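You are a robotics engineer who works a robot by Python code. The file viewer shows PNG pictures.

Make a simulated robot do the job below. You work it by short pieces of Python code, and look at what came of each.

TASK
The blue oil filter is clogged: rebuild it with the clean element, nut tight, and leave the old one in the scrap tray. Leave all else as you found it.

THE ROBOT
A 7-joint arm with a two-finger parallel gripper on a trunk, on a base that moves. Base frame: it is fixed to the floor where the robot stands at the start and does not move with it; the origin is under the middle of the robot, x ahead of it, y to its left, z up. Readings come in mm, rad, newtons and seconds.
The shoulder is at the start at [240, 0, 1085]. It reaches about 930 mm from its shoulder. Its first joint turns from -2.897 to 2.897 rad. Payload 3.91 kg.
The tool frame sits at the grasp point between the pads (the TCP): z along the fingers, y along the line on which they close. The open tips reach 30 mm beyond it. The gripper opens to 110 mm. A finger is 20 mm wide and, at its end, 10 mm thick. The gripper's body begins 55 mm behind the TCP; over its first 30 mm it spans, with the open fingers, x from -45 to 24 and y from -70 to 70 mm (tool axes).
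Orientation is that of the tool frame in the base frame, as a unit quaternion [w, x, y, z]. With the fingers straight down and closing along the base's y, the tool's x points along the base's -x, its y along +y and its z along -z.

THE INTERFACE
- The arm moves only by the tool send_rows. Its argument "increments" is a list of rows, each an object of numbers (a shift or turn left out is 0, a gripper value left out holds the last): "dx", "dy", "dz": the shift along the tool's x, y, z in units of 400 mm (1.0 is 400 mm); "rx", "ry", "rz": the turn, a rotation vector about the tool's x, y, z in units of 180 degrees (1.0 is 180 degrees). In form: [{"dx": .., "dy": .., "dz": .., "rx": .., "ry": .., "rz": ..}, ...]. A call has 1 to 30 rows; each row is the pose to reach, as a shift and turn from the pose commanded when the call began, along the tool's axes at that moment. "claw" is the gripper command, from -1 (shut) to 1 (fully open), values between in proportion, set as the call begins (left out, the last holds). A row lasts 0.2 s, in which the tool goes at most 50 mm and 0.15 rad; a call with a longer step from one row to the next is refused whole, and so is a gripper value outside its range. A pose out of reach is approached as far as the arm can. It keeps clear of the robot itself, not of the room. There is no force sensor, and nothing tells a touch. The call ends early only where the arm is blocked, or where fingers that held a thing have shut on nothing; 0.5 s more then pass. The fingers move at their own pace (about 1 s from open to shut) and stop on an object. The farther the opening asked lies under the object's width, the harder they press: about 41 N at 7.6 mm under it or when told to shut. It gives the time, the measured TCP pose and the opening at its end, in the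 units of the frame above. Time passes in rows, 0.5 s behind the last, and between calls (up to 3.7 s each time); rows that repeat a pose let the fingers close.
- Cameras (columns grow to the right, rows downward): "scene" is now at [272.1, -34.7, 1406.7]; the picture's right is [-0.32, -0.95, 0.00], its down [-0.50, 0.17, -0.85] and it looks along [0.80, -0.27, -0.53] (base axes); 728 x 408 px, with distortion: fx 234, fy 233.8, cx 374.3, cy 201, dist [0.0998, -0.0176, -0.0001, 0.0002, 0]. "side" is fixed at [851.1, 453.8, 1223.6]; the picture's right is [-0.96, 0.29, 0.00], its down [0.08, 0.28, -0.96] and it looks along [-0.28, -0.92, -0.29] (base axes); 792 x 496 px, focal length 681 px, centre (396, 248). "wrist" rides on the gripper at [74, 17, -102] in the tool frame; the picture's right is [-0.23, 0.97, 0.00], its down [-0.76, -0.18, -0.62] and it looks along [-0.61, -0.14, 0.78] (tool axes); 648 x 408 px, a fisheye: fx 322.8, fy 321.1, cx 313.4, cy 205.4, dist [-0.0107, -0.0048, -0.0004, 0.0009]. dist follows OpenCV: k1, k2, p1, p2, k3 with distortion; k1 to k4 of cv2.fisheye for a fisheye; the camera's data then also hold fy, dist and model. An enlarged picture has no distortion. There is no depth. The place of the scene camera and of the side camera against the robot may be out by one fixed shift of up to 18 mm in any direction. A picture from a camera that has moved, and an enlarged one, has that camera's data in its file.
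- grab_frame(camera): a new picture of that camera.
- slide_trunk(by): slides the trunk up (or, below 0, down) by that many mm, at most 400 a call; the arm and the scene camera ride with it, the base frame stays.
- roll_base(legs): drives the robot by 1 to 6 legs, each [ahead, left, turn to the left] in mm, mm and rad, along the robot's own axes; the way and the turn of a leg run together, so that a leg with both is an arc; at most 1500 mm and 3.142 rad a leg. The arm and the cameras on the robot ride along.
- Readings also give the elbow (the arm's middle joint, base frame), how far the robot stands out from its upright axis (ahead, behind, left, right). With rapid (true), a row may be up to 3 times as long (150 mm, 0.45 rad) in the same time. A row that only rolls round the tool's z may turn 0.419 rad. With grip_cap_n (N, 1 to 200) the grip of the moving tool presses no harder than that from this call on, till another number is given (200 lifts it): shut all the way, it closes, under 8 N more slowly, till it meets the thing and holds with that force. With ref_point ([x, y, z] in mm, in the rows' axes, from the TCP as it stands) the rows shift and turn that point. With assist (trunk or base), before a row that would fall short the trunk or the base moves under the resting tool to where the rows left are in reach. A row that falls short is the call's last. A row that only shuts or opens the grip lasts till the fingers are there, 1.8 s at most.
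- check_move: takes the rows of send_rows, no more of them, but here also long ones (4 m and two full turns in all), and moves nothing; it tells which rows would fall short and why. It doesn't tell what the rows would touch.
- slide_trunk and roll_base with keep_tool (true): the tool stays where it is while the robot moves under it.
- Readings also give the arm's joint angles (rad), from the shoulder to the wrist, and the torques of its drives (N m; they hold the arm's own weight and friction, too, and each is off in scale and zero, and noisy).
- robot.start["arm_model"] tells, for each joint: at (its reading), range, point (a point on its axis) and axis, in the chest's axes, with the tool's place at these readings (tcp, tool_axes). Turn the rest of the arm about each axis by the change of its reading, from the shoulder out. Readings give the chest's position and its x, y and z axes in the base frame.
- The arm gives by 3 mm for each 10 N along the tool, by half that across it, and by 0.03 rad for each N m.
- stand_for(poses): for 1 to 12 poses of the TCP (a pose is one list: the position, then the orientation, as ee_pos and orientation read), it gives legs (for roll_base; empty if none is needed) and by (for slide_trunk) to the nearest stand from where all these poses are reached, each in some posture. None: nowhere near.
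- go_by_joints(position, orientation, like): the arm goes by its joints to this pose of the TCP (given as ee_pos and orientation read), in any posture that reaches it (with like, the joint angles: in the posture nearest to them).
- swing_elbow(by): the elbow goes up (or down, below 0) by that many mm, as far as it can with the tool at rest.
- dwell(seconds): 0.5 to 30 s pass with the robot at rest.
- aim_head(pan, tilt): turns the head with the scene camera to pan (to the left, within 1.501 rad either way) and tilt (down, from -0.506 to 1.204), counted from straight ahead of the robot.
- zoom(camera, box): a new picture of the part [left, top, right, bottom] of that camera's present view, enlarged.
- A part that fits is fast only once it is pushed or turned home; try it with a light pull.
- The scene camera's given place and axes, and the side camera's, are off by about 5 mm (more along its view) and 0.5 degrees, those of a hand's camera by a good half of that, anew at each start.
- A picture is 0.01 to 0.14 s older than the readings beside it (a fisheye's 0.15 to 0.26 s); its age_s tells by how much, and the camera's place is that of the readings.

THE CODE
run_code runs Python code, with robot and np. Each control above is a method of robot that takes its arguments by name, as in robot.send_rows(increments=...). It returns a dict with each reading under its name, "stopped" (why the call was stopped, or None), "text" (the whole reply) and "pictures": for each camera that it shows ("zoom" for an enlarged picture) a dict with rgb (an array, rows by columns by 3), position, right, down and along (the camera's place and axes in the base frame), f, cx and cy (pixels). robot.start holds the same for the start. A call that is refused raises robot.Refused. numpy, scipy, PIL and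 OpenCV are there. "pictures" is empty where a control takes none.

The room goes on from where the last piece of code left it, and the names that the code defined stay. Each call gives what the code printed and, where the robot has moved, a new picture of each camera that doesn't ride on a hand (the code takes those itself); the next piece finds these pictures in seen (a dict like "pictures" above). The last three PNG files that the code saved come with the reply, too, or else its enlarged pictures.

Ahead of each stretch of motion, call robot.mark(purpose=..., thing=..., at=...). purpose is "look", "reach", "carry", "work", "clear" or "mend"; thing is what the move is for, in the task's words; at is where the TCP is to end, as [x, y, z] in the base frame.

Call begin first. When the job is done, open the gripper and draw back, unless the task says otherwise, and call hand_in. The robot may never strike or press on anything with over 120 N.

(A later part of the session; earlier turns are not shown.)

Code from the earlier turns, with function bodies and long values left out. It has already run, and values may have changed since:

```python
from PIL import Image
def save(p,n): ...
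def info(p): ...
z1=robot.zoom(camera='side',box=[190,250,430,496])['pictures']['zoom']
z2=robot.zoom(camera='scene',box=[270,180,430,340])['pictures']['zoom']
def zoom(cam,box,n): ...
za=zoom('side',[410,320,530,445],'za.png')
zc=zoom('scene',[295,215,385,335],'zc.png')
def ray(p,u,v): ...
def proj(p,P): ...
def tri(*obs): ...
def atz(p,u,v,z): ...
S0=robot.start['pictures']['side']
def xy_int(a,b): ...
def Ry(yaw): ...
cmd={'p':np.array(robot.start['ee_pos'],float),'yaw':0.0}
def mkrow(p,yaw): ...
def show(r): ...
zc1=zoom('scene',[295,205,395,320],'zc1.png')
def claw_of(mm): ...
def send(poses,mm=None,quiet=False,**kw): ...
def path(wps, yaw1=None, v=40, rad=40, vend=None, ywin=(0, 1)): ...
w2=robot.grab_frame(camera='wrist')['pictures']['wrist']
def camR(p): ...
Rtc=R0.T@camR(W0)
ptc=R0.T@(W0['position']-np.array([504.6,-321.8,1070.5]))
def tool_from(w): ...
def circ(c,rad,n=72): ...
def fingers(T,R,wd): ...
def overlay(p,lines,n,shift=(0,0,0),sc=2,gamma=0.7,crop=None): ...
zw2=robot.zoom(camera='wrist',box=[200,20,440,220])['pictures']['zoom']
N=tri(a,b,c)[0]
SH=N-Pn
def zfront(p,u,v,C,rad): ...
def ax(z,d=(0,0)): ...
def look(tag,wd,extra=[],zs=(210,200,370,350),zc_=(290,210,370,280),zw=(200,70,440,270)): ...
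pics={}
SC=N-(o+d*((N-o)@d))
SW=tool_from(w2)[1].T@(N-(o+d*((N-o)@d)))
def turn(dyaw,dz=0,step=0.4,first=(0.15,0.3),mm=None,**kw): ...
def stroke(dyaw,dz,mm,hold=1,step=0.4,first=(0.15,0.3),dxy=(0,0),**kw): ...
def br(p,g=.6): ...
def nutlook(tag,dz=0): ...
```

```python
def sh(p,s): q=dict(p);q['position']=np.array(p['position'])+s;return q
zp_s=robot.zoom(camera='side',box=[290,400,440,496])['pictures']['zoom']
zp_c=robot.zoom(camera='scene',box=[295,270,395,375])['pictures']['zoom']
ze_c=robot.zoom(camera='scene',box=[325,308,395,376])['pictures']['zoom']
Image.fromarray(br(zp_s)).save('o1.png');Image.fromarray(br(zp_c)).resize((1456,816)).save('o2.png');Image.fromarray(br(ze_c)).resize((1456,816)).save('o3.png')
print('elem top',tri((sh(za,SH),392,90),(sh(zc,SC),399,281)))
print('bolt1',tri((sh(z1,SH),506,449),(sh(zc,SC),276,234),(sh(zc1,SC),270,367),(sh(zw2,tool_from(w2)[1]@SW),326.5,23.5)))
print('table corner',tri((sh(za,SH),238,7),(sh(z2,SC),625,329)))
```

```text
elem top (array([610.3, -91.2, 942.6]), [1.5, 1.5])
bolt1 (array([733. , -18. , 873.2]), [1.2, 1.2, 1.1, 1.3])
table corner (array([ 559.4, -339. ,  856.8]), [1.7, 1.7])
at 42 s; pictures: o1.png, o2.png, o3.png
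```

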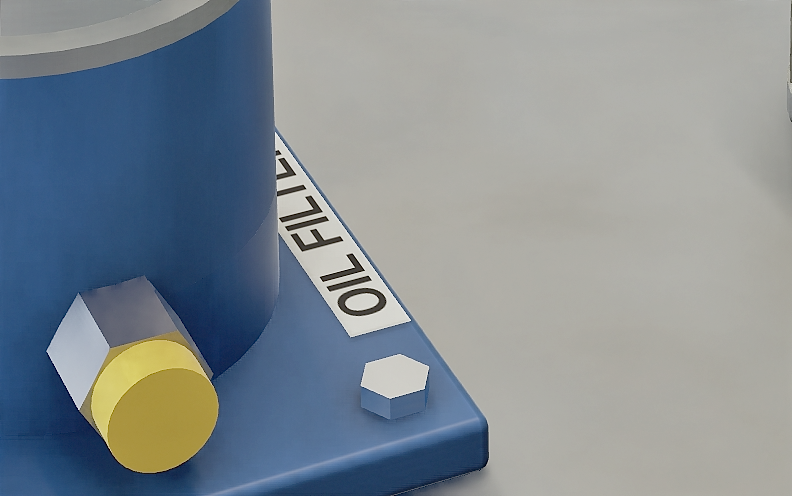

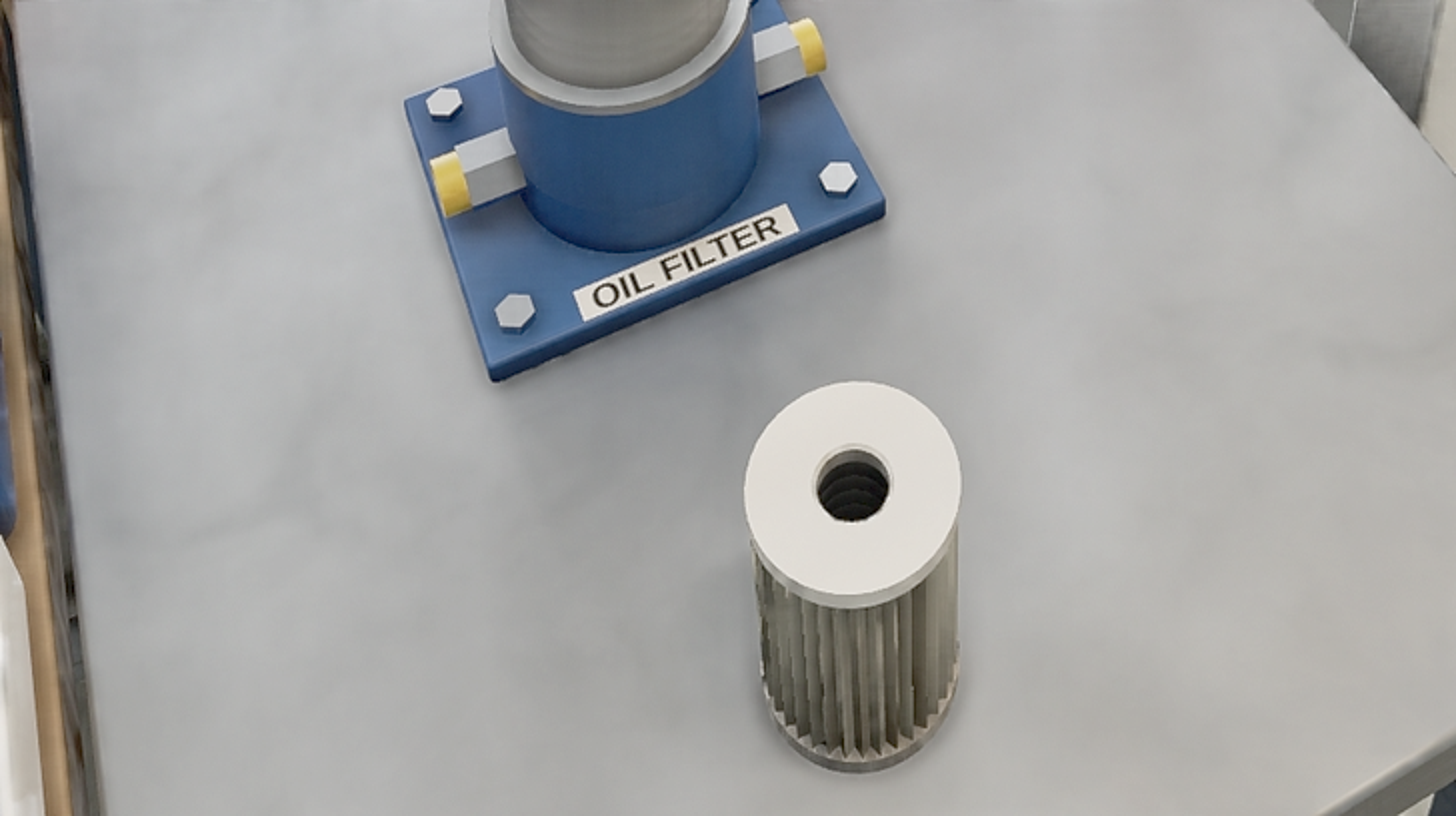

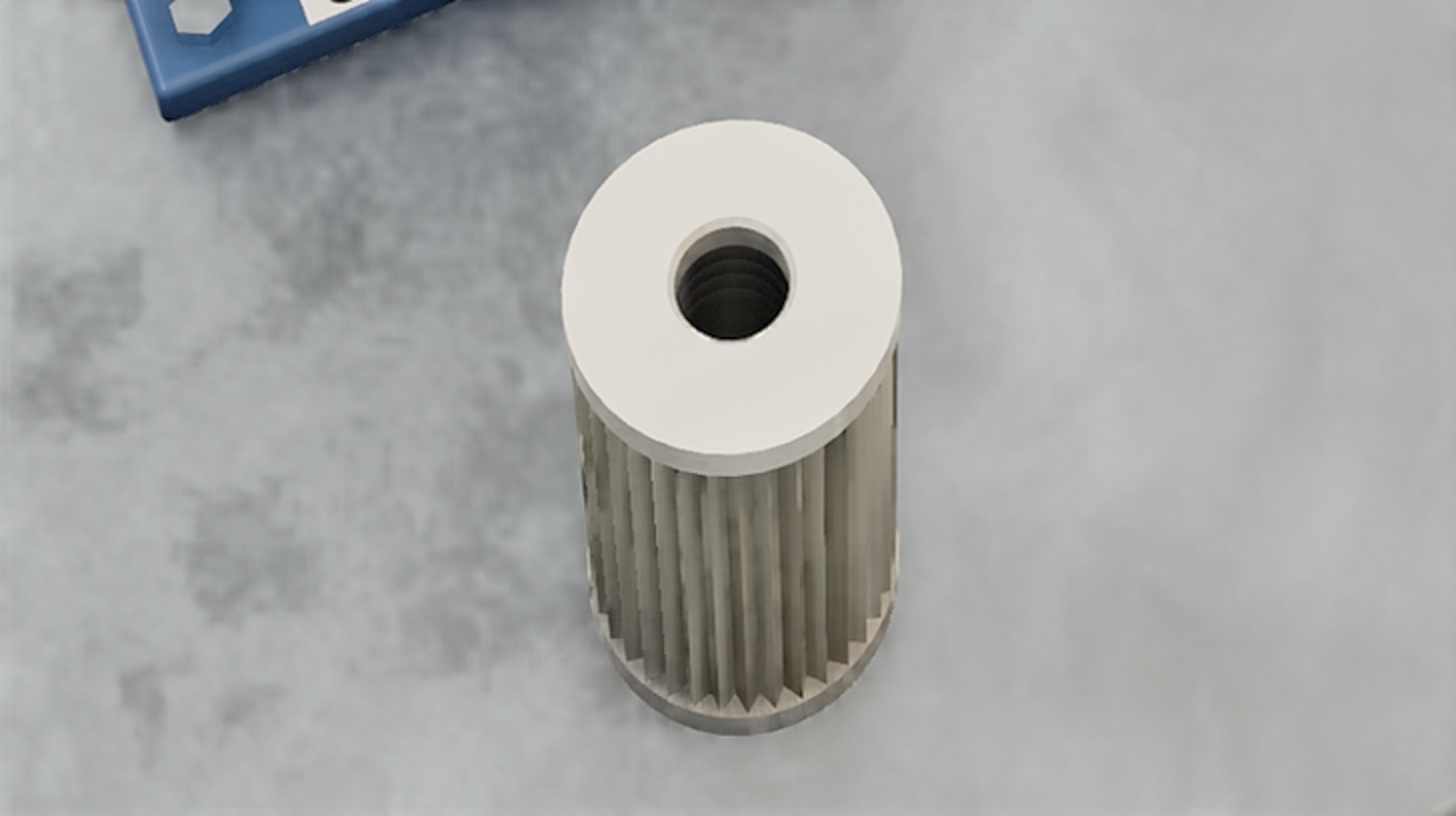

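```python
print(zfront(za,383,456,np.array([610.3,-91.2,0]),26),zfront(za,391,137,np.array([610.3,-91.2,0]),26))
NP=np.array([715.,-195,894.5]);NY=4.1
robot.mark(purpose='carry',thing='nut of the blue oil filter',at=list(NP))
ps=path([ax(1095),[715,-195,1095],NP],yaw1=NY,v=40,rad=[20,90],vend=3,ywin=(0.06,0.7));print(len(ps))
r=send(ps)
def around(cam,P,half):
    p=S0 if cam=='side' else robot.grab_frame(camera='scene')['pictures']['scene']
    u,v=proj(p,np.array(P)-(SH if cam=='side' else SC))[0]
    H,W=p['rgb'].shape[:2];hu=half*W/H
    u=np.clip(u,hu,W-hu);v=np.clip(v,half,H-half)
    return robot.zoom(camera=cam,box=[int(round(x)) for x in(u-hu,v-half,u+hu,v+half)])['pictures']['zoom']
def tri_look(tag,P,hs=45,hc=34,wb=(200,70,440,270)):
    a=around('side',P,hs);b=around('scene',P,hc);c=robot.zoom(camera='wrist',box=list(wb))['pictures']['zoom']
    pics[tag]=(a,b,c)
    for p,n in zip((a,b,c),('o1.png','o2.png','o3.png')): Image.fromarray(br(p,.7)).save(n)
    return a,b,c
tri_look('g',NP-[0,0,20]);
```

```text
860.0 943.7
12
t 45.0 cmd [ 715.  -195.   894.5] 4.1 ee [713.2, -193.4, 907.2] roterr [ 0.003 -0.005  0.   ] w 35.7 
   j [-0.553, 1.761, 1.62, 2.026, 1.424, 1.447, -2.417] tq [1.32, 7.7, 1.96, 0.58, 0.02, -0.8, -0.02] elbow [637.3, 156.5, 1148.9] chest [217.2, 1.9, 1084.5]
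at 45 s; pictures: scene, side, o1.png, o2.png, o3.png
```

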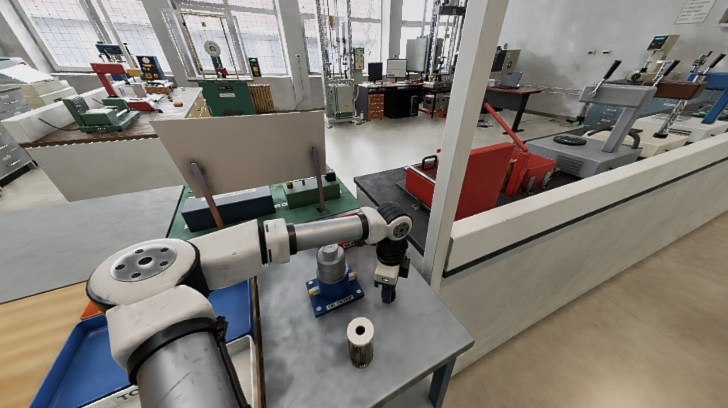

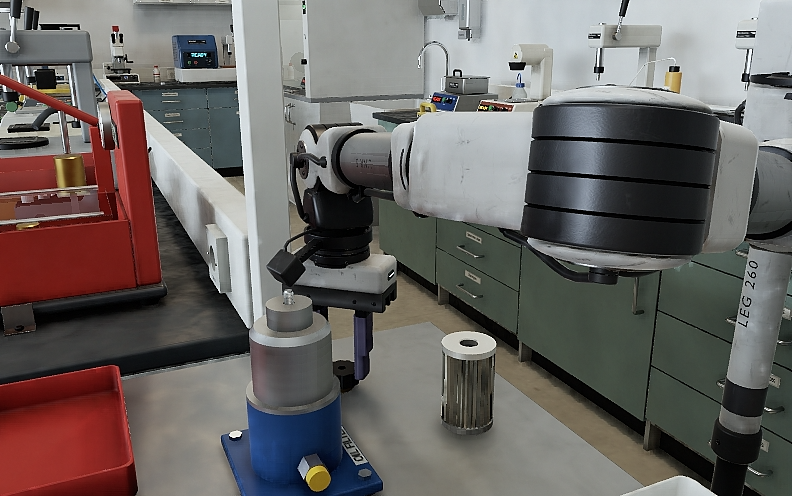

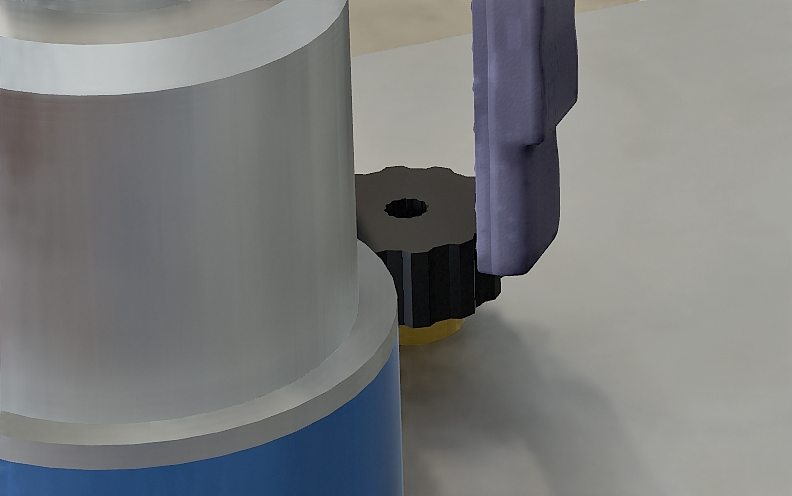

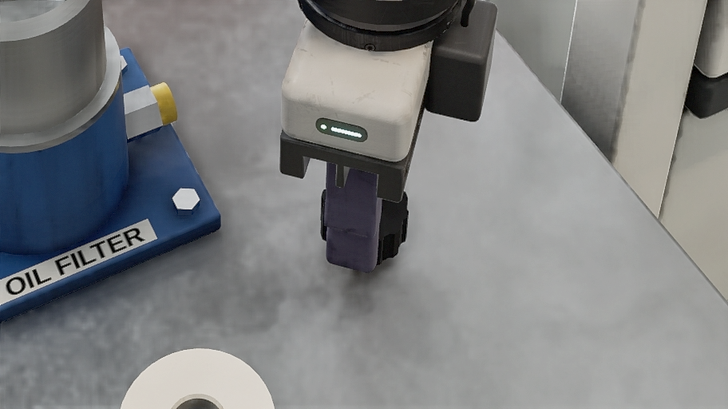

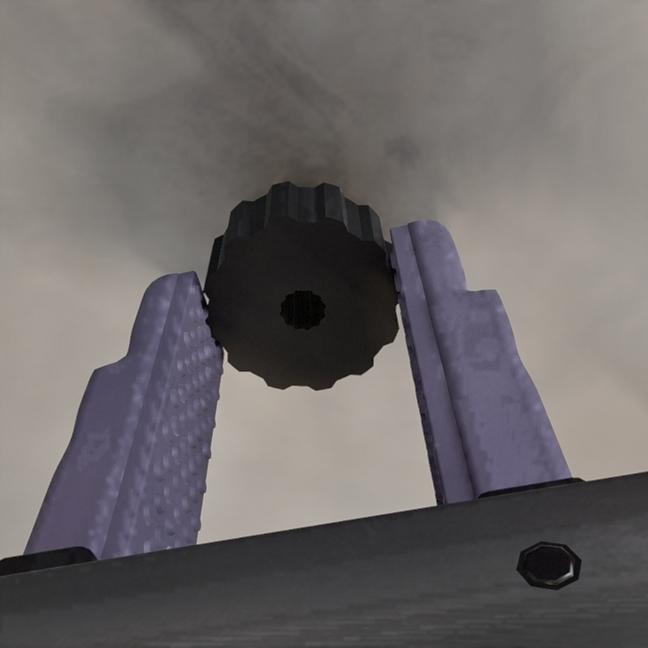

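```python
robot.mark(purpose='mend',thing='nut of the blue oil filter',at=[714.5,-194.5,906.5])
r=send([(np.array([714.8,-194.8,901]),NY),(np.array([714.5,-194.5,906.5]),NY)])
a,b,c=tri_look('h',NP-[0,0,20])
st=around('side',ax(1015),42);Image.fromarray(br(st)).save('o2.png')
wv=robot.grab_frame(camera='wrist')['pictures']['wrist'];T,R=tool_from(wv);print(T)
a0,b0,c0=pics['g']
print(tri((sh(a0,SH),406,208),(sh(c0,R@SW),303,310)))
```

```text
t 45.8 cmd [ 714.5 -194.5  906.5] 4.1 ee [713.3, -195.8, 907.0] roterr [0.004 0.    0.002] w 35.6 
   j [-0.552, 1.765, 1.616, 2.026, 1.415, 1.45, -2.417] tq [0.83, 14.03, -9.92, -1.23, -0.07, -0.08, 0.03] elbow [639.2, 153.6, 1153.7] chest [218.5, 0.7, 1085.4]
[ 713.11111525 -195.27396797  908.31071752]
(array([ 713. , -194.1,  883. ]), [0.4, 0.4])
at 46 s; pictures: scene, side, o1.png, o3.png, o2.png
```

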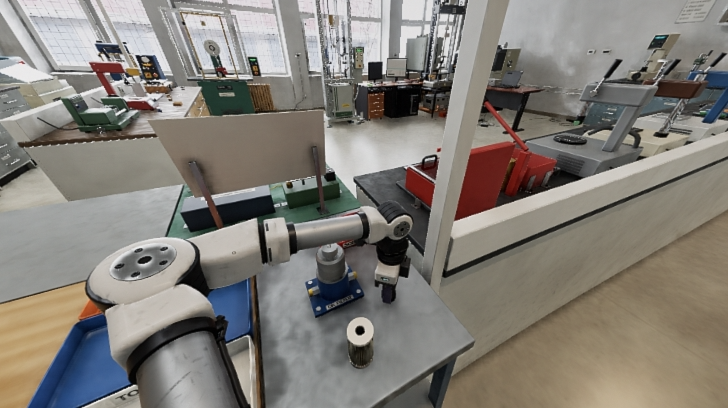

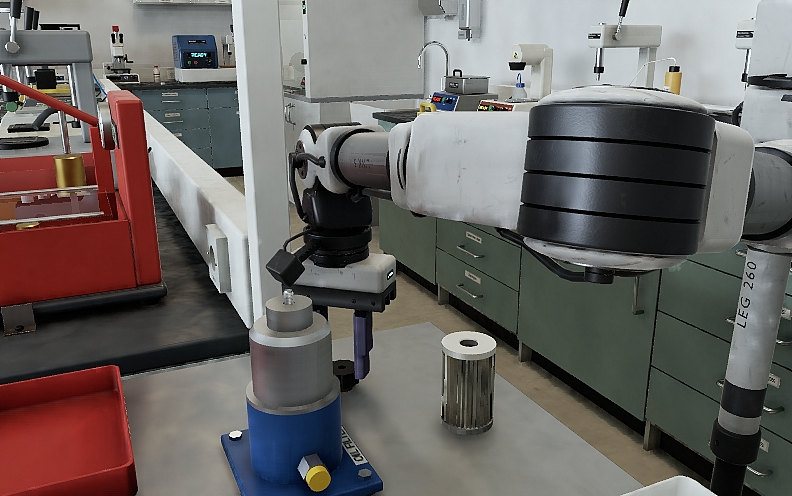

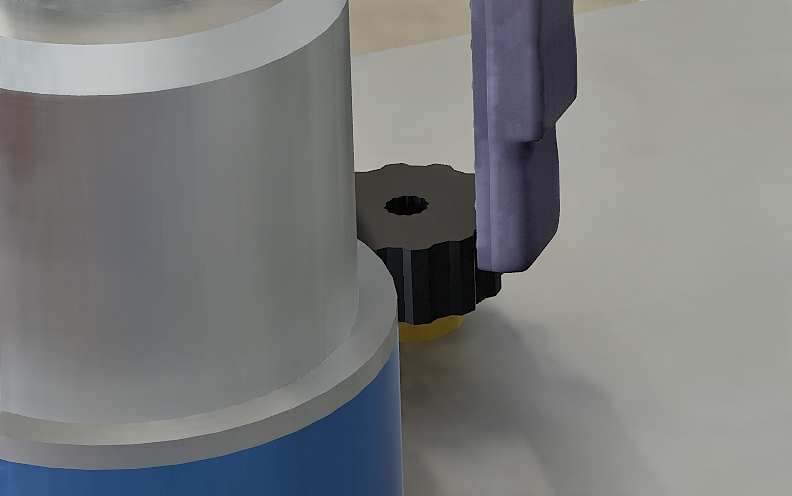

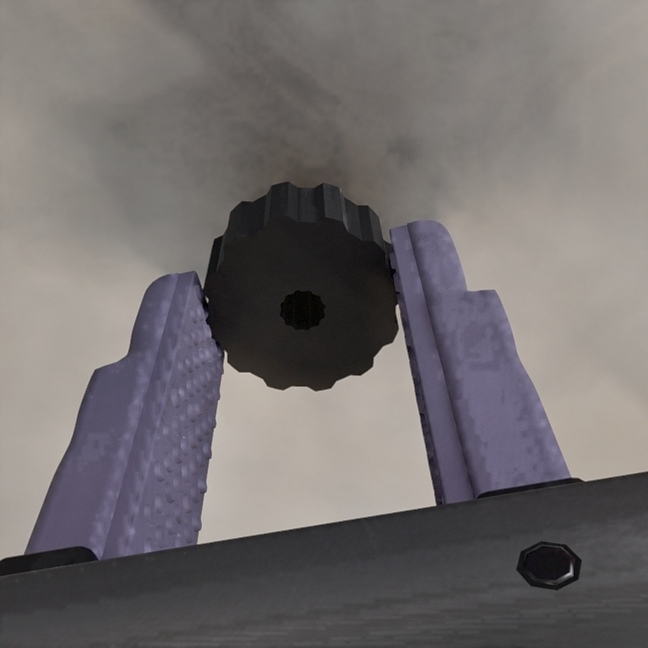

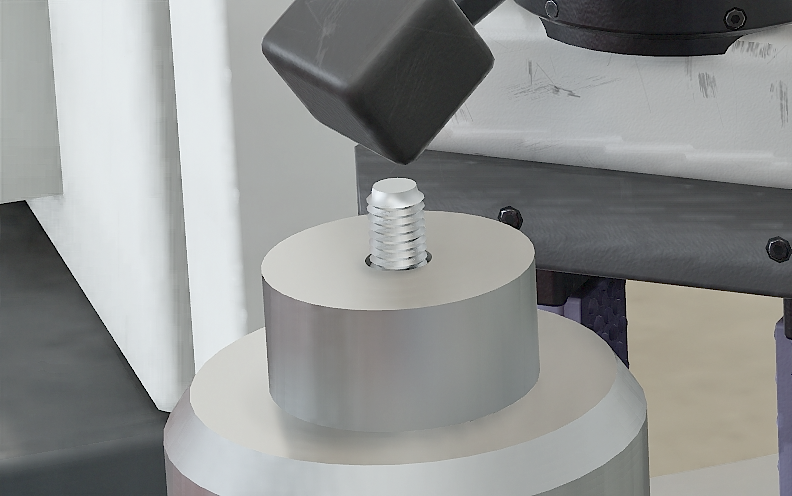

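```python
robot.mark(purpose='clear',thing='nut of the blue oil filter',at=[714.5,-194.5,906.5])
r=send([(cmd['p'].copy(),cmd['yaw'])],mm=56)
robot.mark(purpose='reach',thing='bowl of the blue oil filter',at=list(ax(990)))
ps=path([[714.5,-194.5,1068],ax(1068),ax(990)],yaw1=4.3,v=40,rad=[90,45],vend=5,ywin=(0.3,0.8));print(len(ps))
r=send(ps,mm=90)
a,b,c=tri_look('i',ax(975),hs=75,hc=40,wb=(150,20,490,330))
nz=around('side',[713,-195,875],45);nc=around('scene',[713,-195,875],34)
Image.fromarray(np.vstack([br(b,.7),br(nc,.7)])).save('o2.png')
```

```text
t 46.6 cmd [ 714.5 -194.5  906.5] 4.1 ee [713.3, -195.7, 907.1] roterr [0.004 0.002 0.002] w 55.6 
   j [-0.552, 1.765, 1.616, 2.026, 1.415, 1.45, -2.417] tq [0.33, 14.61, -10.2, -0.99, -0.03, 0.07, 0.02] elbow [639.2, 153.6, 1153.7] chest [218.5, 0.8, 1085.7]
12
t 49.4 cmd [783.3 -65.1 990. ] 4.3 ee [781.5, -66.1, 992.2] roterr [ 0.001 -0.002 -0.001] w 90.0 
   j [-0.827, 1.815, 1.454, 1.885, 1.304, 1.604, -2.232] tq [-0.62, 14.9, -10.36, -1.59, 0.06, 0.03, 0.02] elbow [578.4, 236.1, 1176.7] chest [217.6, 0.4, 1085.7]
at 49 s; pictures: scene, side, o1.png, o3.png, o2.png
```

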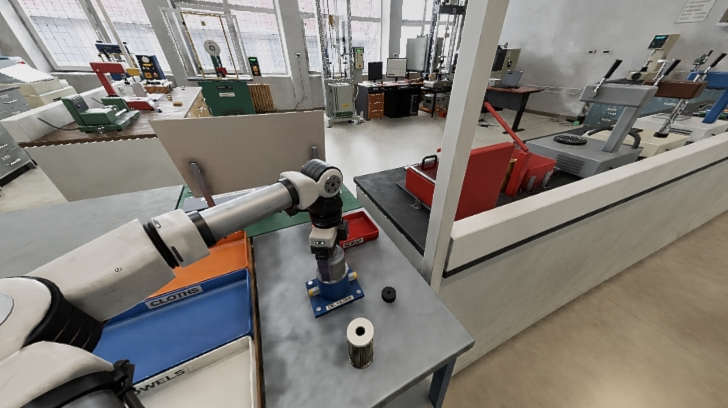

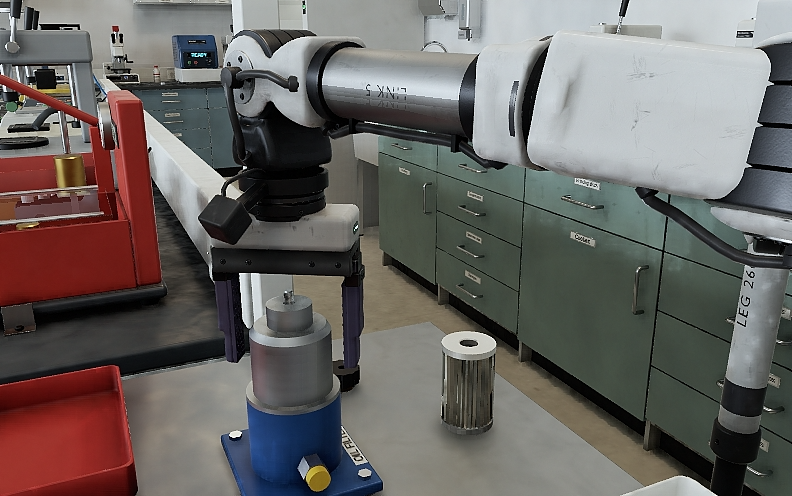

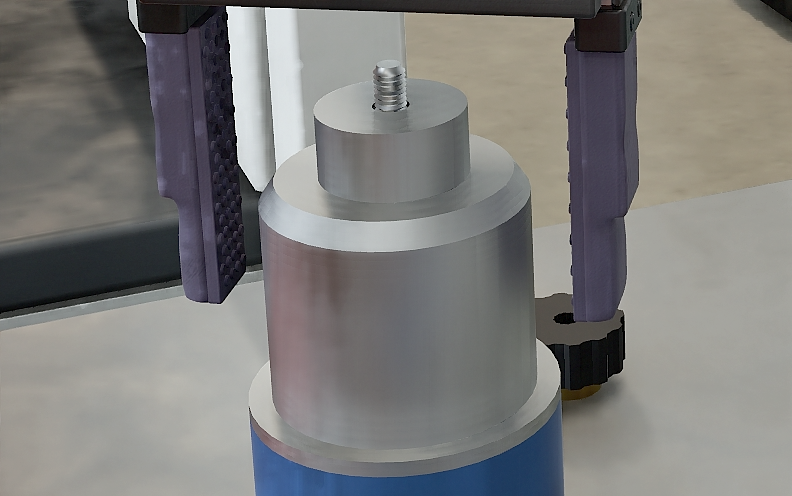

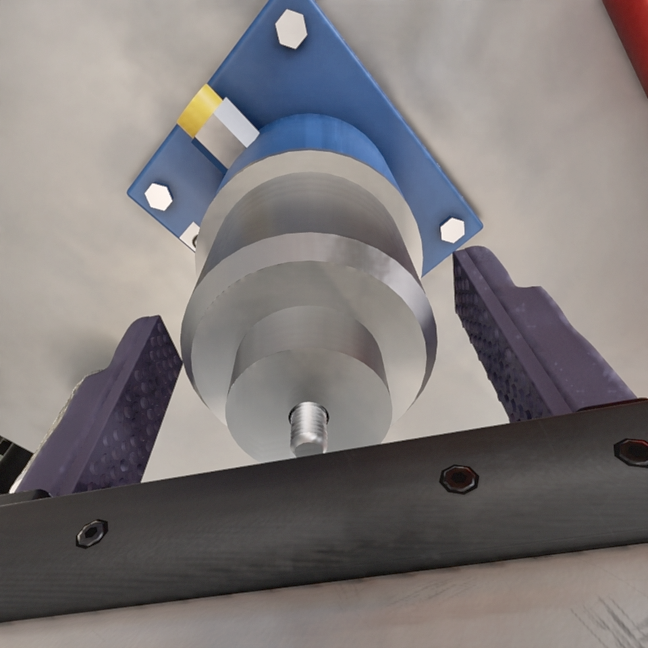

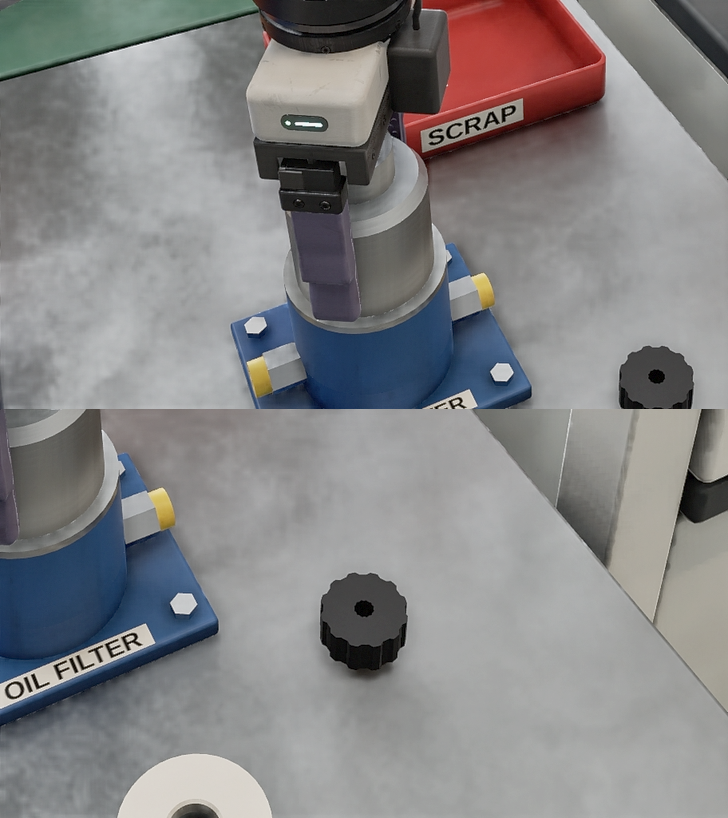

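```python
def toolcam(p):
    q=dict(p);q['position']=ptc+SW;q['right'],q['down'],q['along']=Rtc.T;return q
a,b,c=pics['i']
for z in(-21,-22.8,-24.5): print(z,atz(toolcam(c),309,421,z),np.linalg.norm(atz(toolcam(c),225,421,z)-atz(toolcam(c),392,421,z)))
Tg=np.array([782.8,-65.3,991.0]);Rg=Ry(4.3)
Ls=fingers(Tg,Rg,90)+[circ(ax(1013.8),19),circ(ax(990.2),34.5),circ(ax(938.1),40.5),circ(ax(1025),3)]
overlay(a,Ls,'o1.png',shift=SH,crop=(130,0,680,496));overlay(b,Ls,'o2.png',shift=SC,crop=(150,0,580,408))
overlay(toolcam(c),[(np.array(L)-Tg)@Rg for L in Ls],'o3.png',crop=(100,80,560,520))
print('nut',tri((sh(a,SH),567,318.5),(sh(nc,SC),364,608-409)))
```

```text
-21 [  0.2   0.  -21. ] 38.32401335977222
-22.8 [  1.8   0.4 -22.8] 37.59680837517994
-24.5 [  3.3   0.8 -24.5] 36.67492331280326
nut (array([ 712.4, -194.5,  882.4]), [0.7, 0.7])
at 49 s; pictures: o1.png, o2.png, o3.png
```

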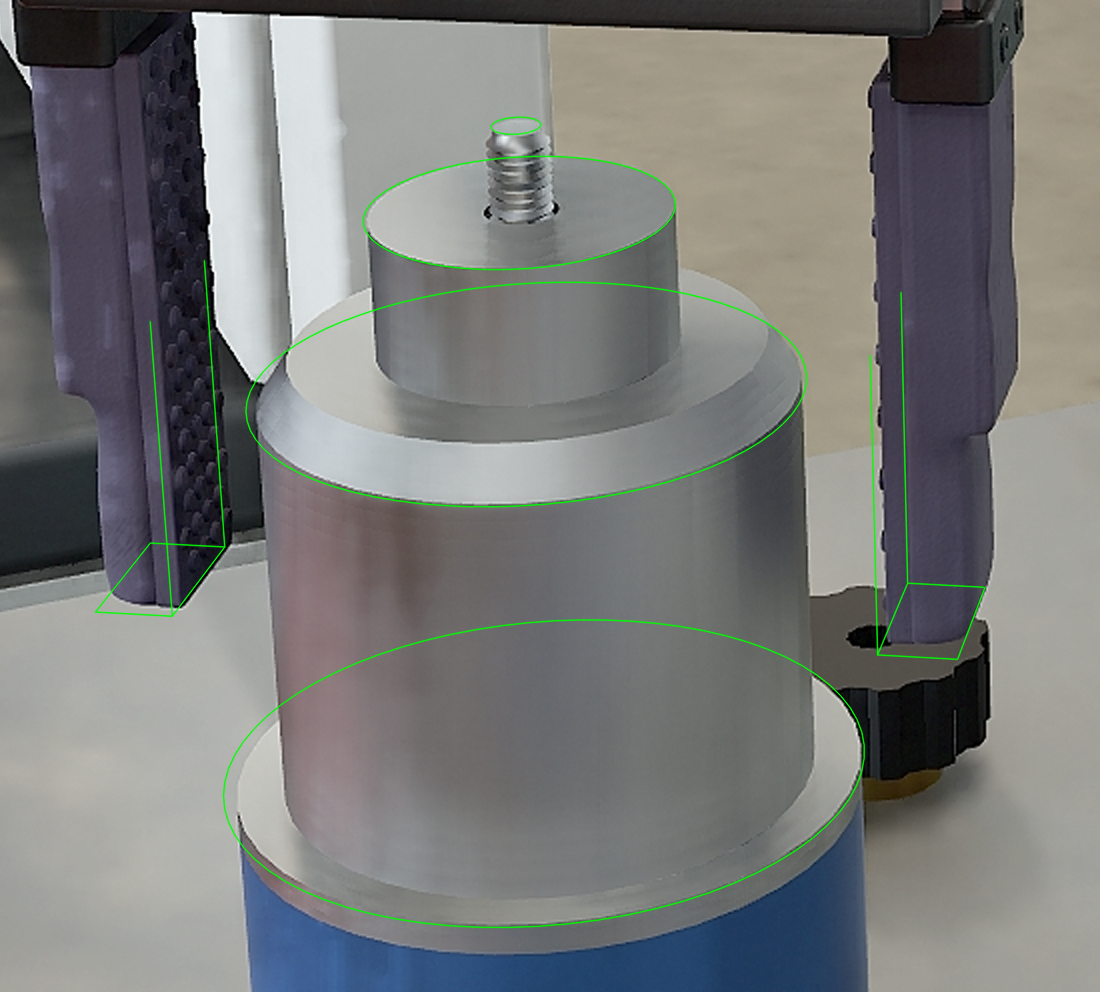

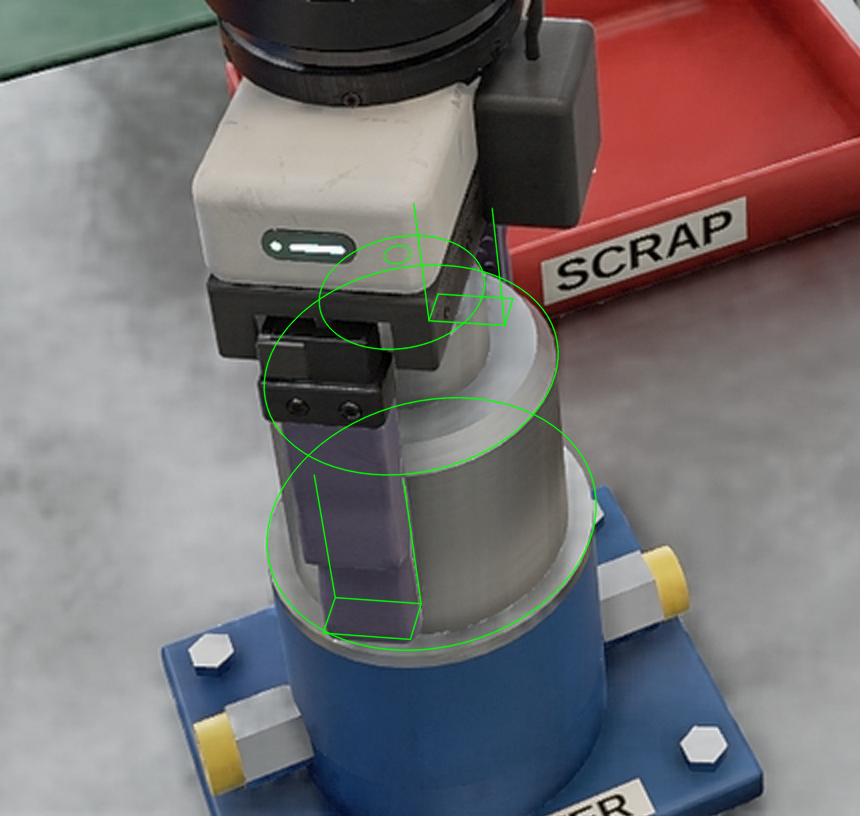

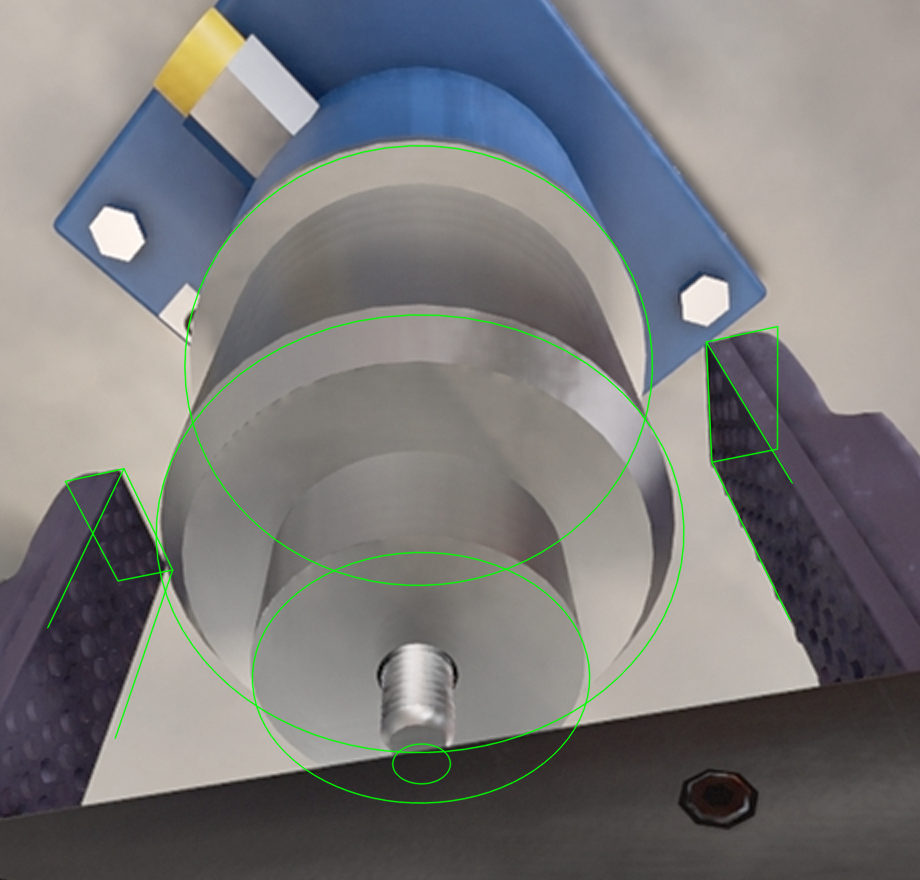

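```python
robot.mark(purpose='carry',thing='bowl of the blue oil filter',at=[632,-232,916])
cmd['p']=np.array([782.6,-65.3,991.5])
r=send([(ax(991.5),4.3)]*3,mm=0)
bw0=robot.zoom(camera='wrist',box=[150,20,490,330])['pictures']['zoom'];bs0=around('side',ax(975),75)
if 62<r['gripper_width']<70:
    r=send([(ax(991.5+d),4.3) for d in (2,5,9,14,20,28,40,58,80,100,110)])
a,b,c=tri_look('j',ax(1010),hs=120,hc=50,wb=(150,20,490,330))
Image.fromarray(np.hstack([br(bw0,.7),br(c,.7)])).save('o3.png')
```

```text
t 50.8 cmd [783.3 -65.1 991.5] 4.3 ee [781.7, -64.3, 991.9] roterr [ 0.001 -0.002 -0.001] w 67.2 
   j [-0.829, 1.815, 1.457, 1.883, 1.306, 1.604, -2.229] tq [-1.07, 15.32, -10.44, -1.51, 0.17, 0.09, -0.01] elbow [577.8, 234.0, 1176.5] chest [217.5, 0.4, 1085.7]
t 53.5 cmd [ 783.3  -65.1 1101.5] 4.3 ee [782.8, -65.5, 1100.8] roterr [ 0.001 -0.002 -0.001] w 67.2 
   j [-0.81, 1.948, 1.299, 1.74, 1.148, 1.758, -2.18] tq [-0.47, 15.74, -11.37, -2.67, -0.07, 0.12, 0.02] elbow [569.9, 216.5, 1223.1] chest [219.3, -0.2, 1084.3]
at 53 s; pictures: scene, side, o1.png, o2.png, o3.png
```

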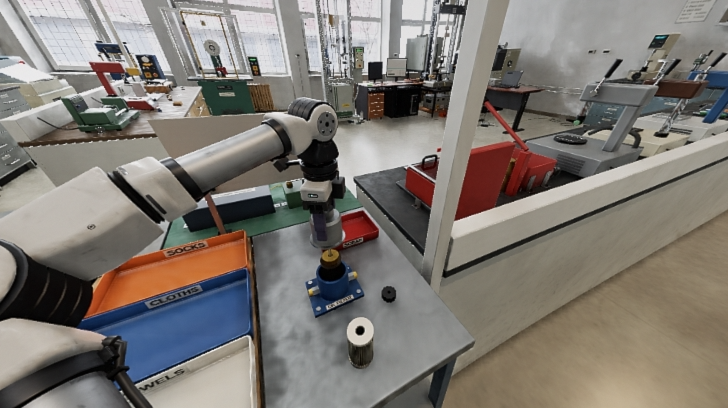

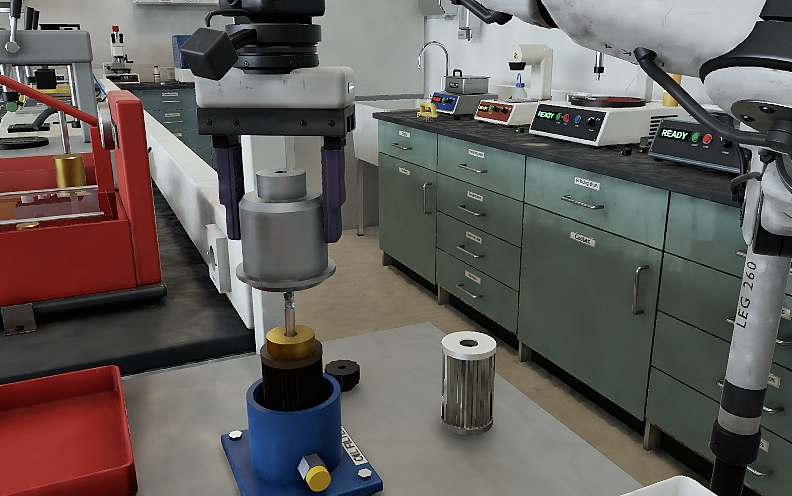

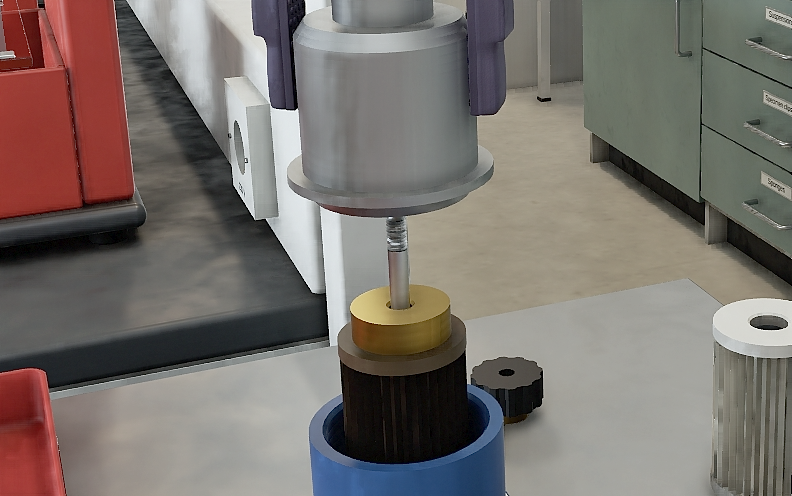

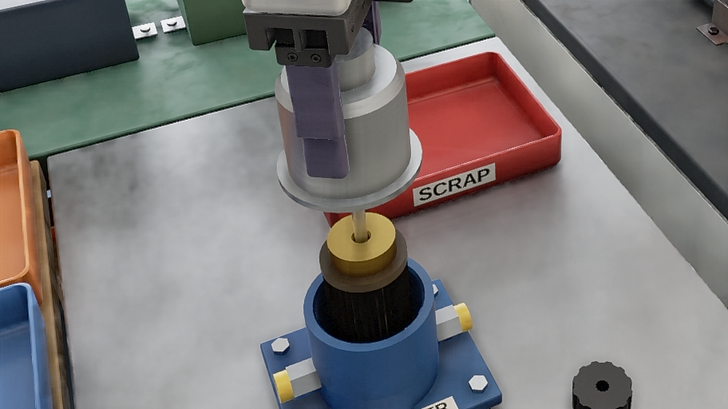

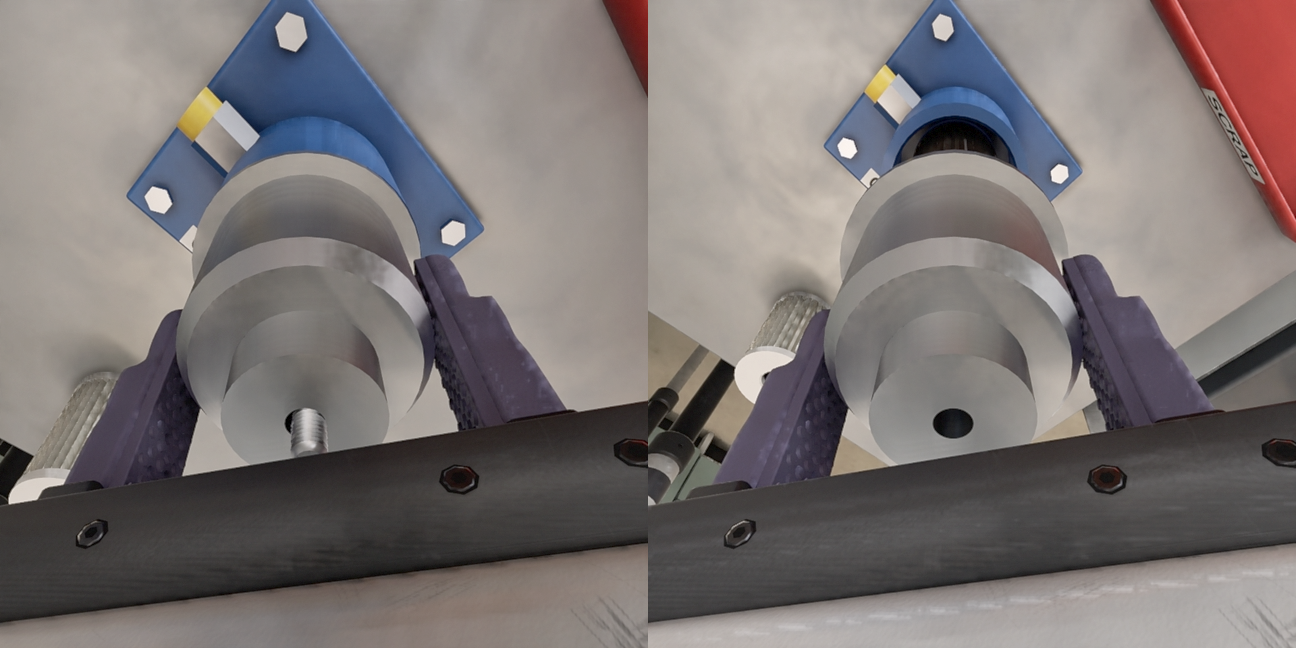

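```python
k1=around('side',ax(1030),42);k2=around('side',ax(960),50);k3=around('scene',ax(965),34)
for p,n in zip((k1,k2),('o1.png','o2.png')): Image.fromarray(br(p,.7)).save(n)
Image.fromarray(br(k3,.6)).resize((1456,816),Image.BICUBIC).save('o3.png')
a=pics['j'][0]
print('lip',zfront(a,390,217,N,33.5),'flange bottom',zfront(a,390,208,N,40),'spacer top',zfront(a,402,326,N,20),'spacer bottom',zfront(a,403,355,N,20),'elem top',zfront(a,403,362,N,26),'rim',zfront(a,407,472,N,40))
```

```text
lip 1035.7 flange bottom 1041.5 spacer top 985.6 spacer bottom 973.3 elem top 973.3 rim 933.7
at 53 s; pictures: o1.png, o2.png, o3.png
```

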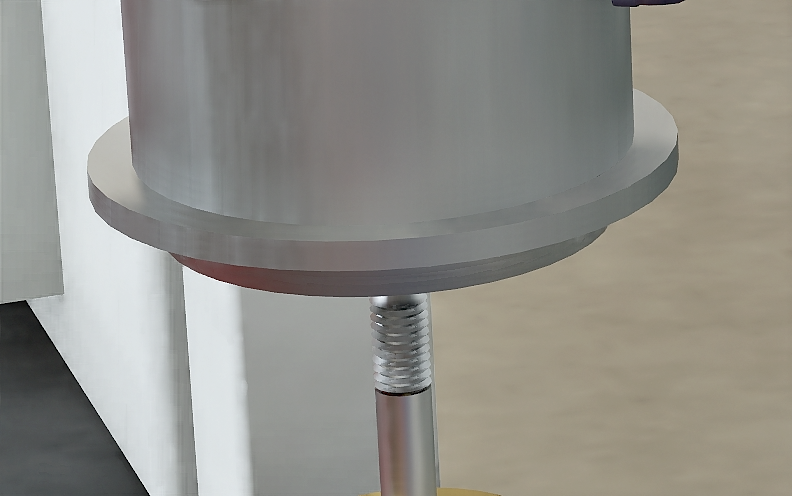

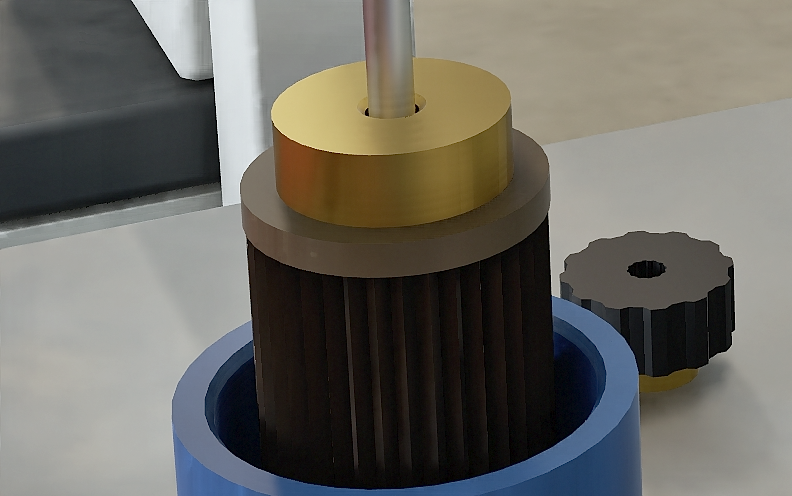

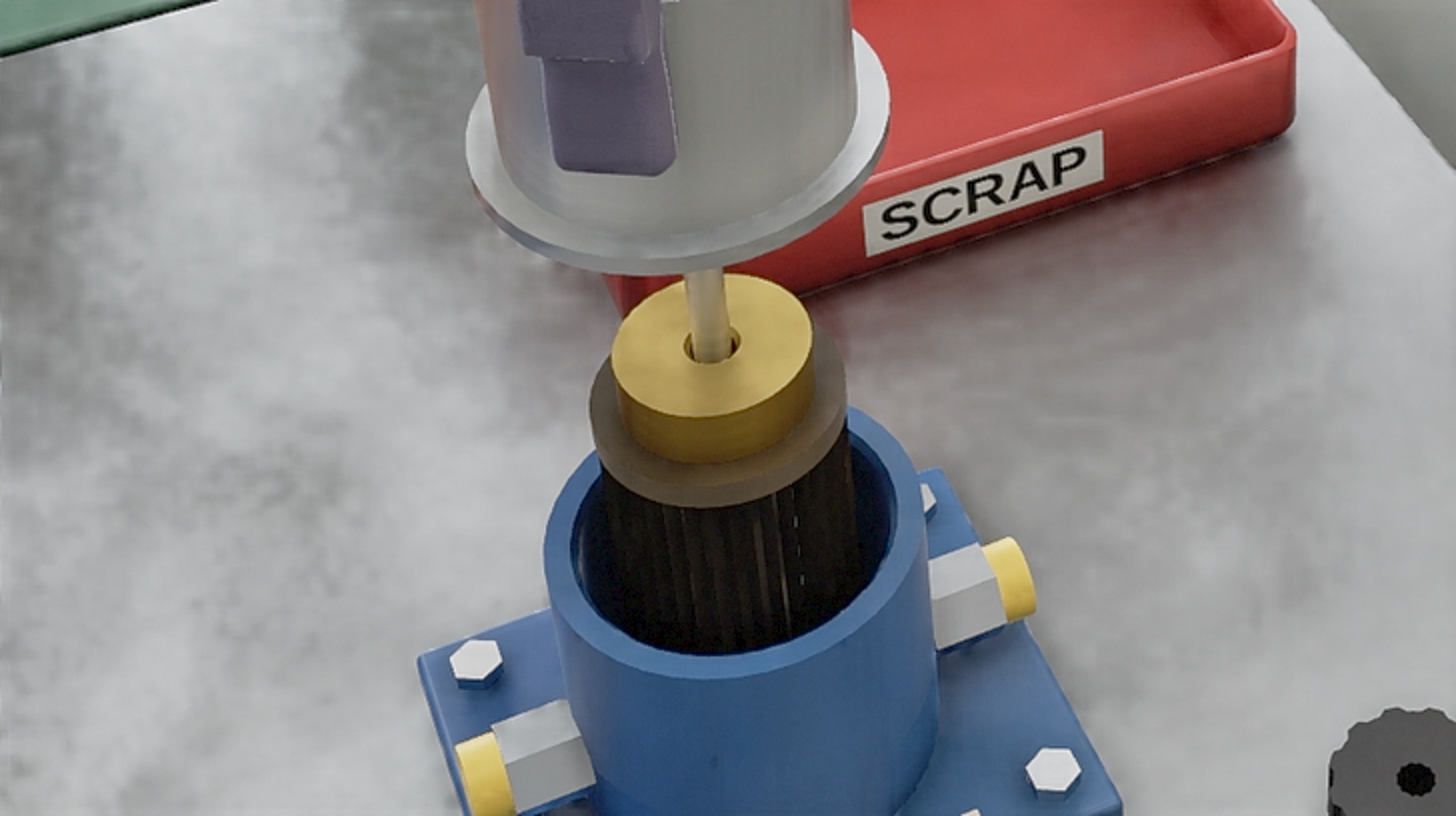

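```python
BP=np.array([632.,-232,923.3]);BY=4.1
robot.mark(purpose='carry',thing='bowl of the blue oil filter',at=list(BP))
ps=path([[632,-232,1105],BP],yaw1=BY,v=38,rad=[120],vend=2.5);print(len(ps),[p[0].round(0) for p in ps][-5:])
r=send(ps)
a,b,c=tri_look('k',BP-[0,0,30],hs=60,hc=40,wb=(150,20,490,330))
```

```text
13 [array([ 632., -232.,  988.]), array([ 632., -232.,  961.]), array([ 632., -232.,  941.]), array([ 632., -232.,  928.]), array([ 632., -232.,  923.])]
t 56.3 cmd [ 632.  -232.   923.3] 4.1 ee [633.6, -230.7, 924.4] roterr [0.002 0.001 0.   ] w 67.2 
   j [-0.468, 1.813, 1.569, 2.187, 1.368, 1.436, -2.662] tq [-0.39, 12.94, -9.57, -1.13, 0.04, -0.04, 0.04] elbow [648.2, 128.6, 1171.7] chest [219.2, 0.2, 1085.0]
at 56 s; pictures: scene, side, o1.png, o2.png, o3.png
```

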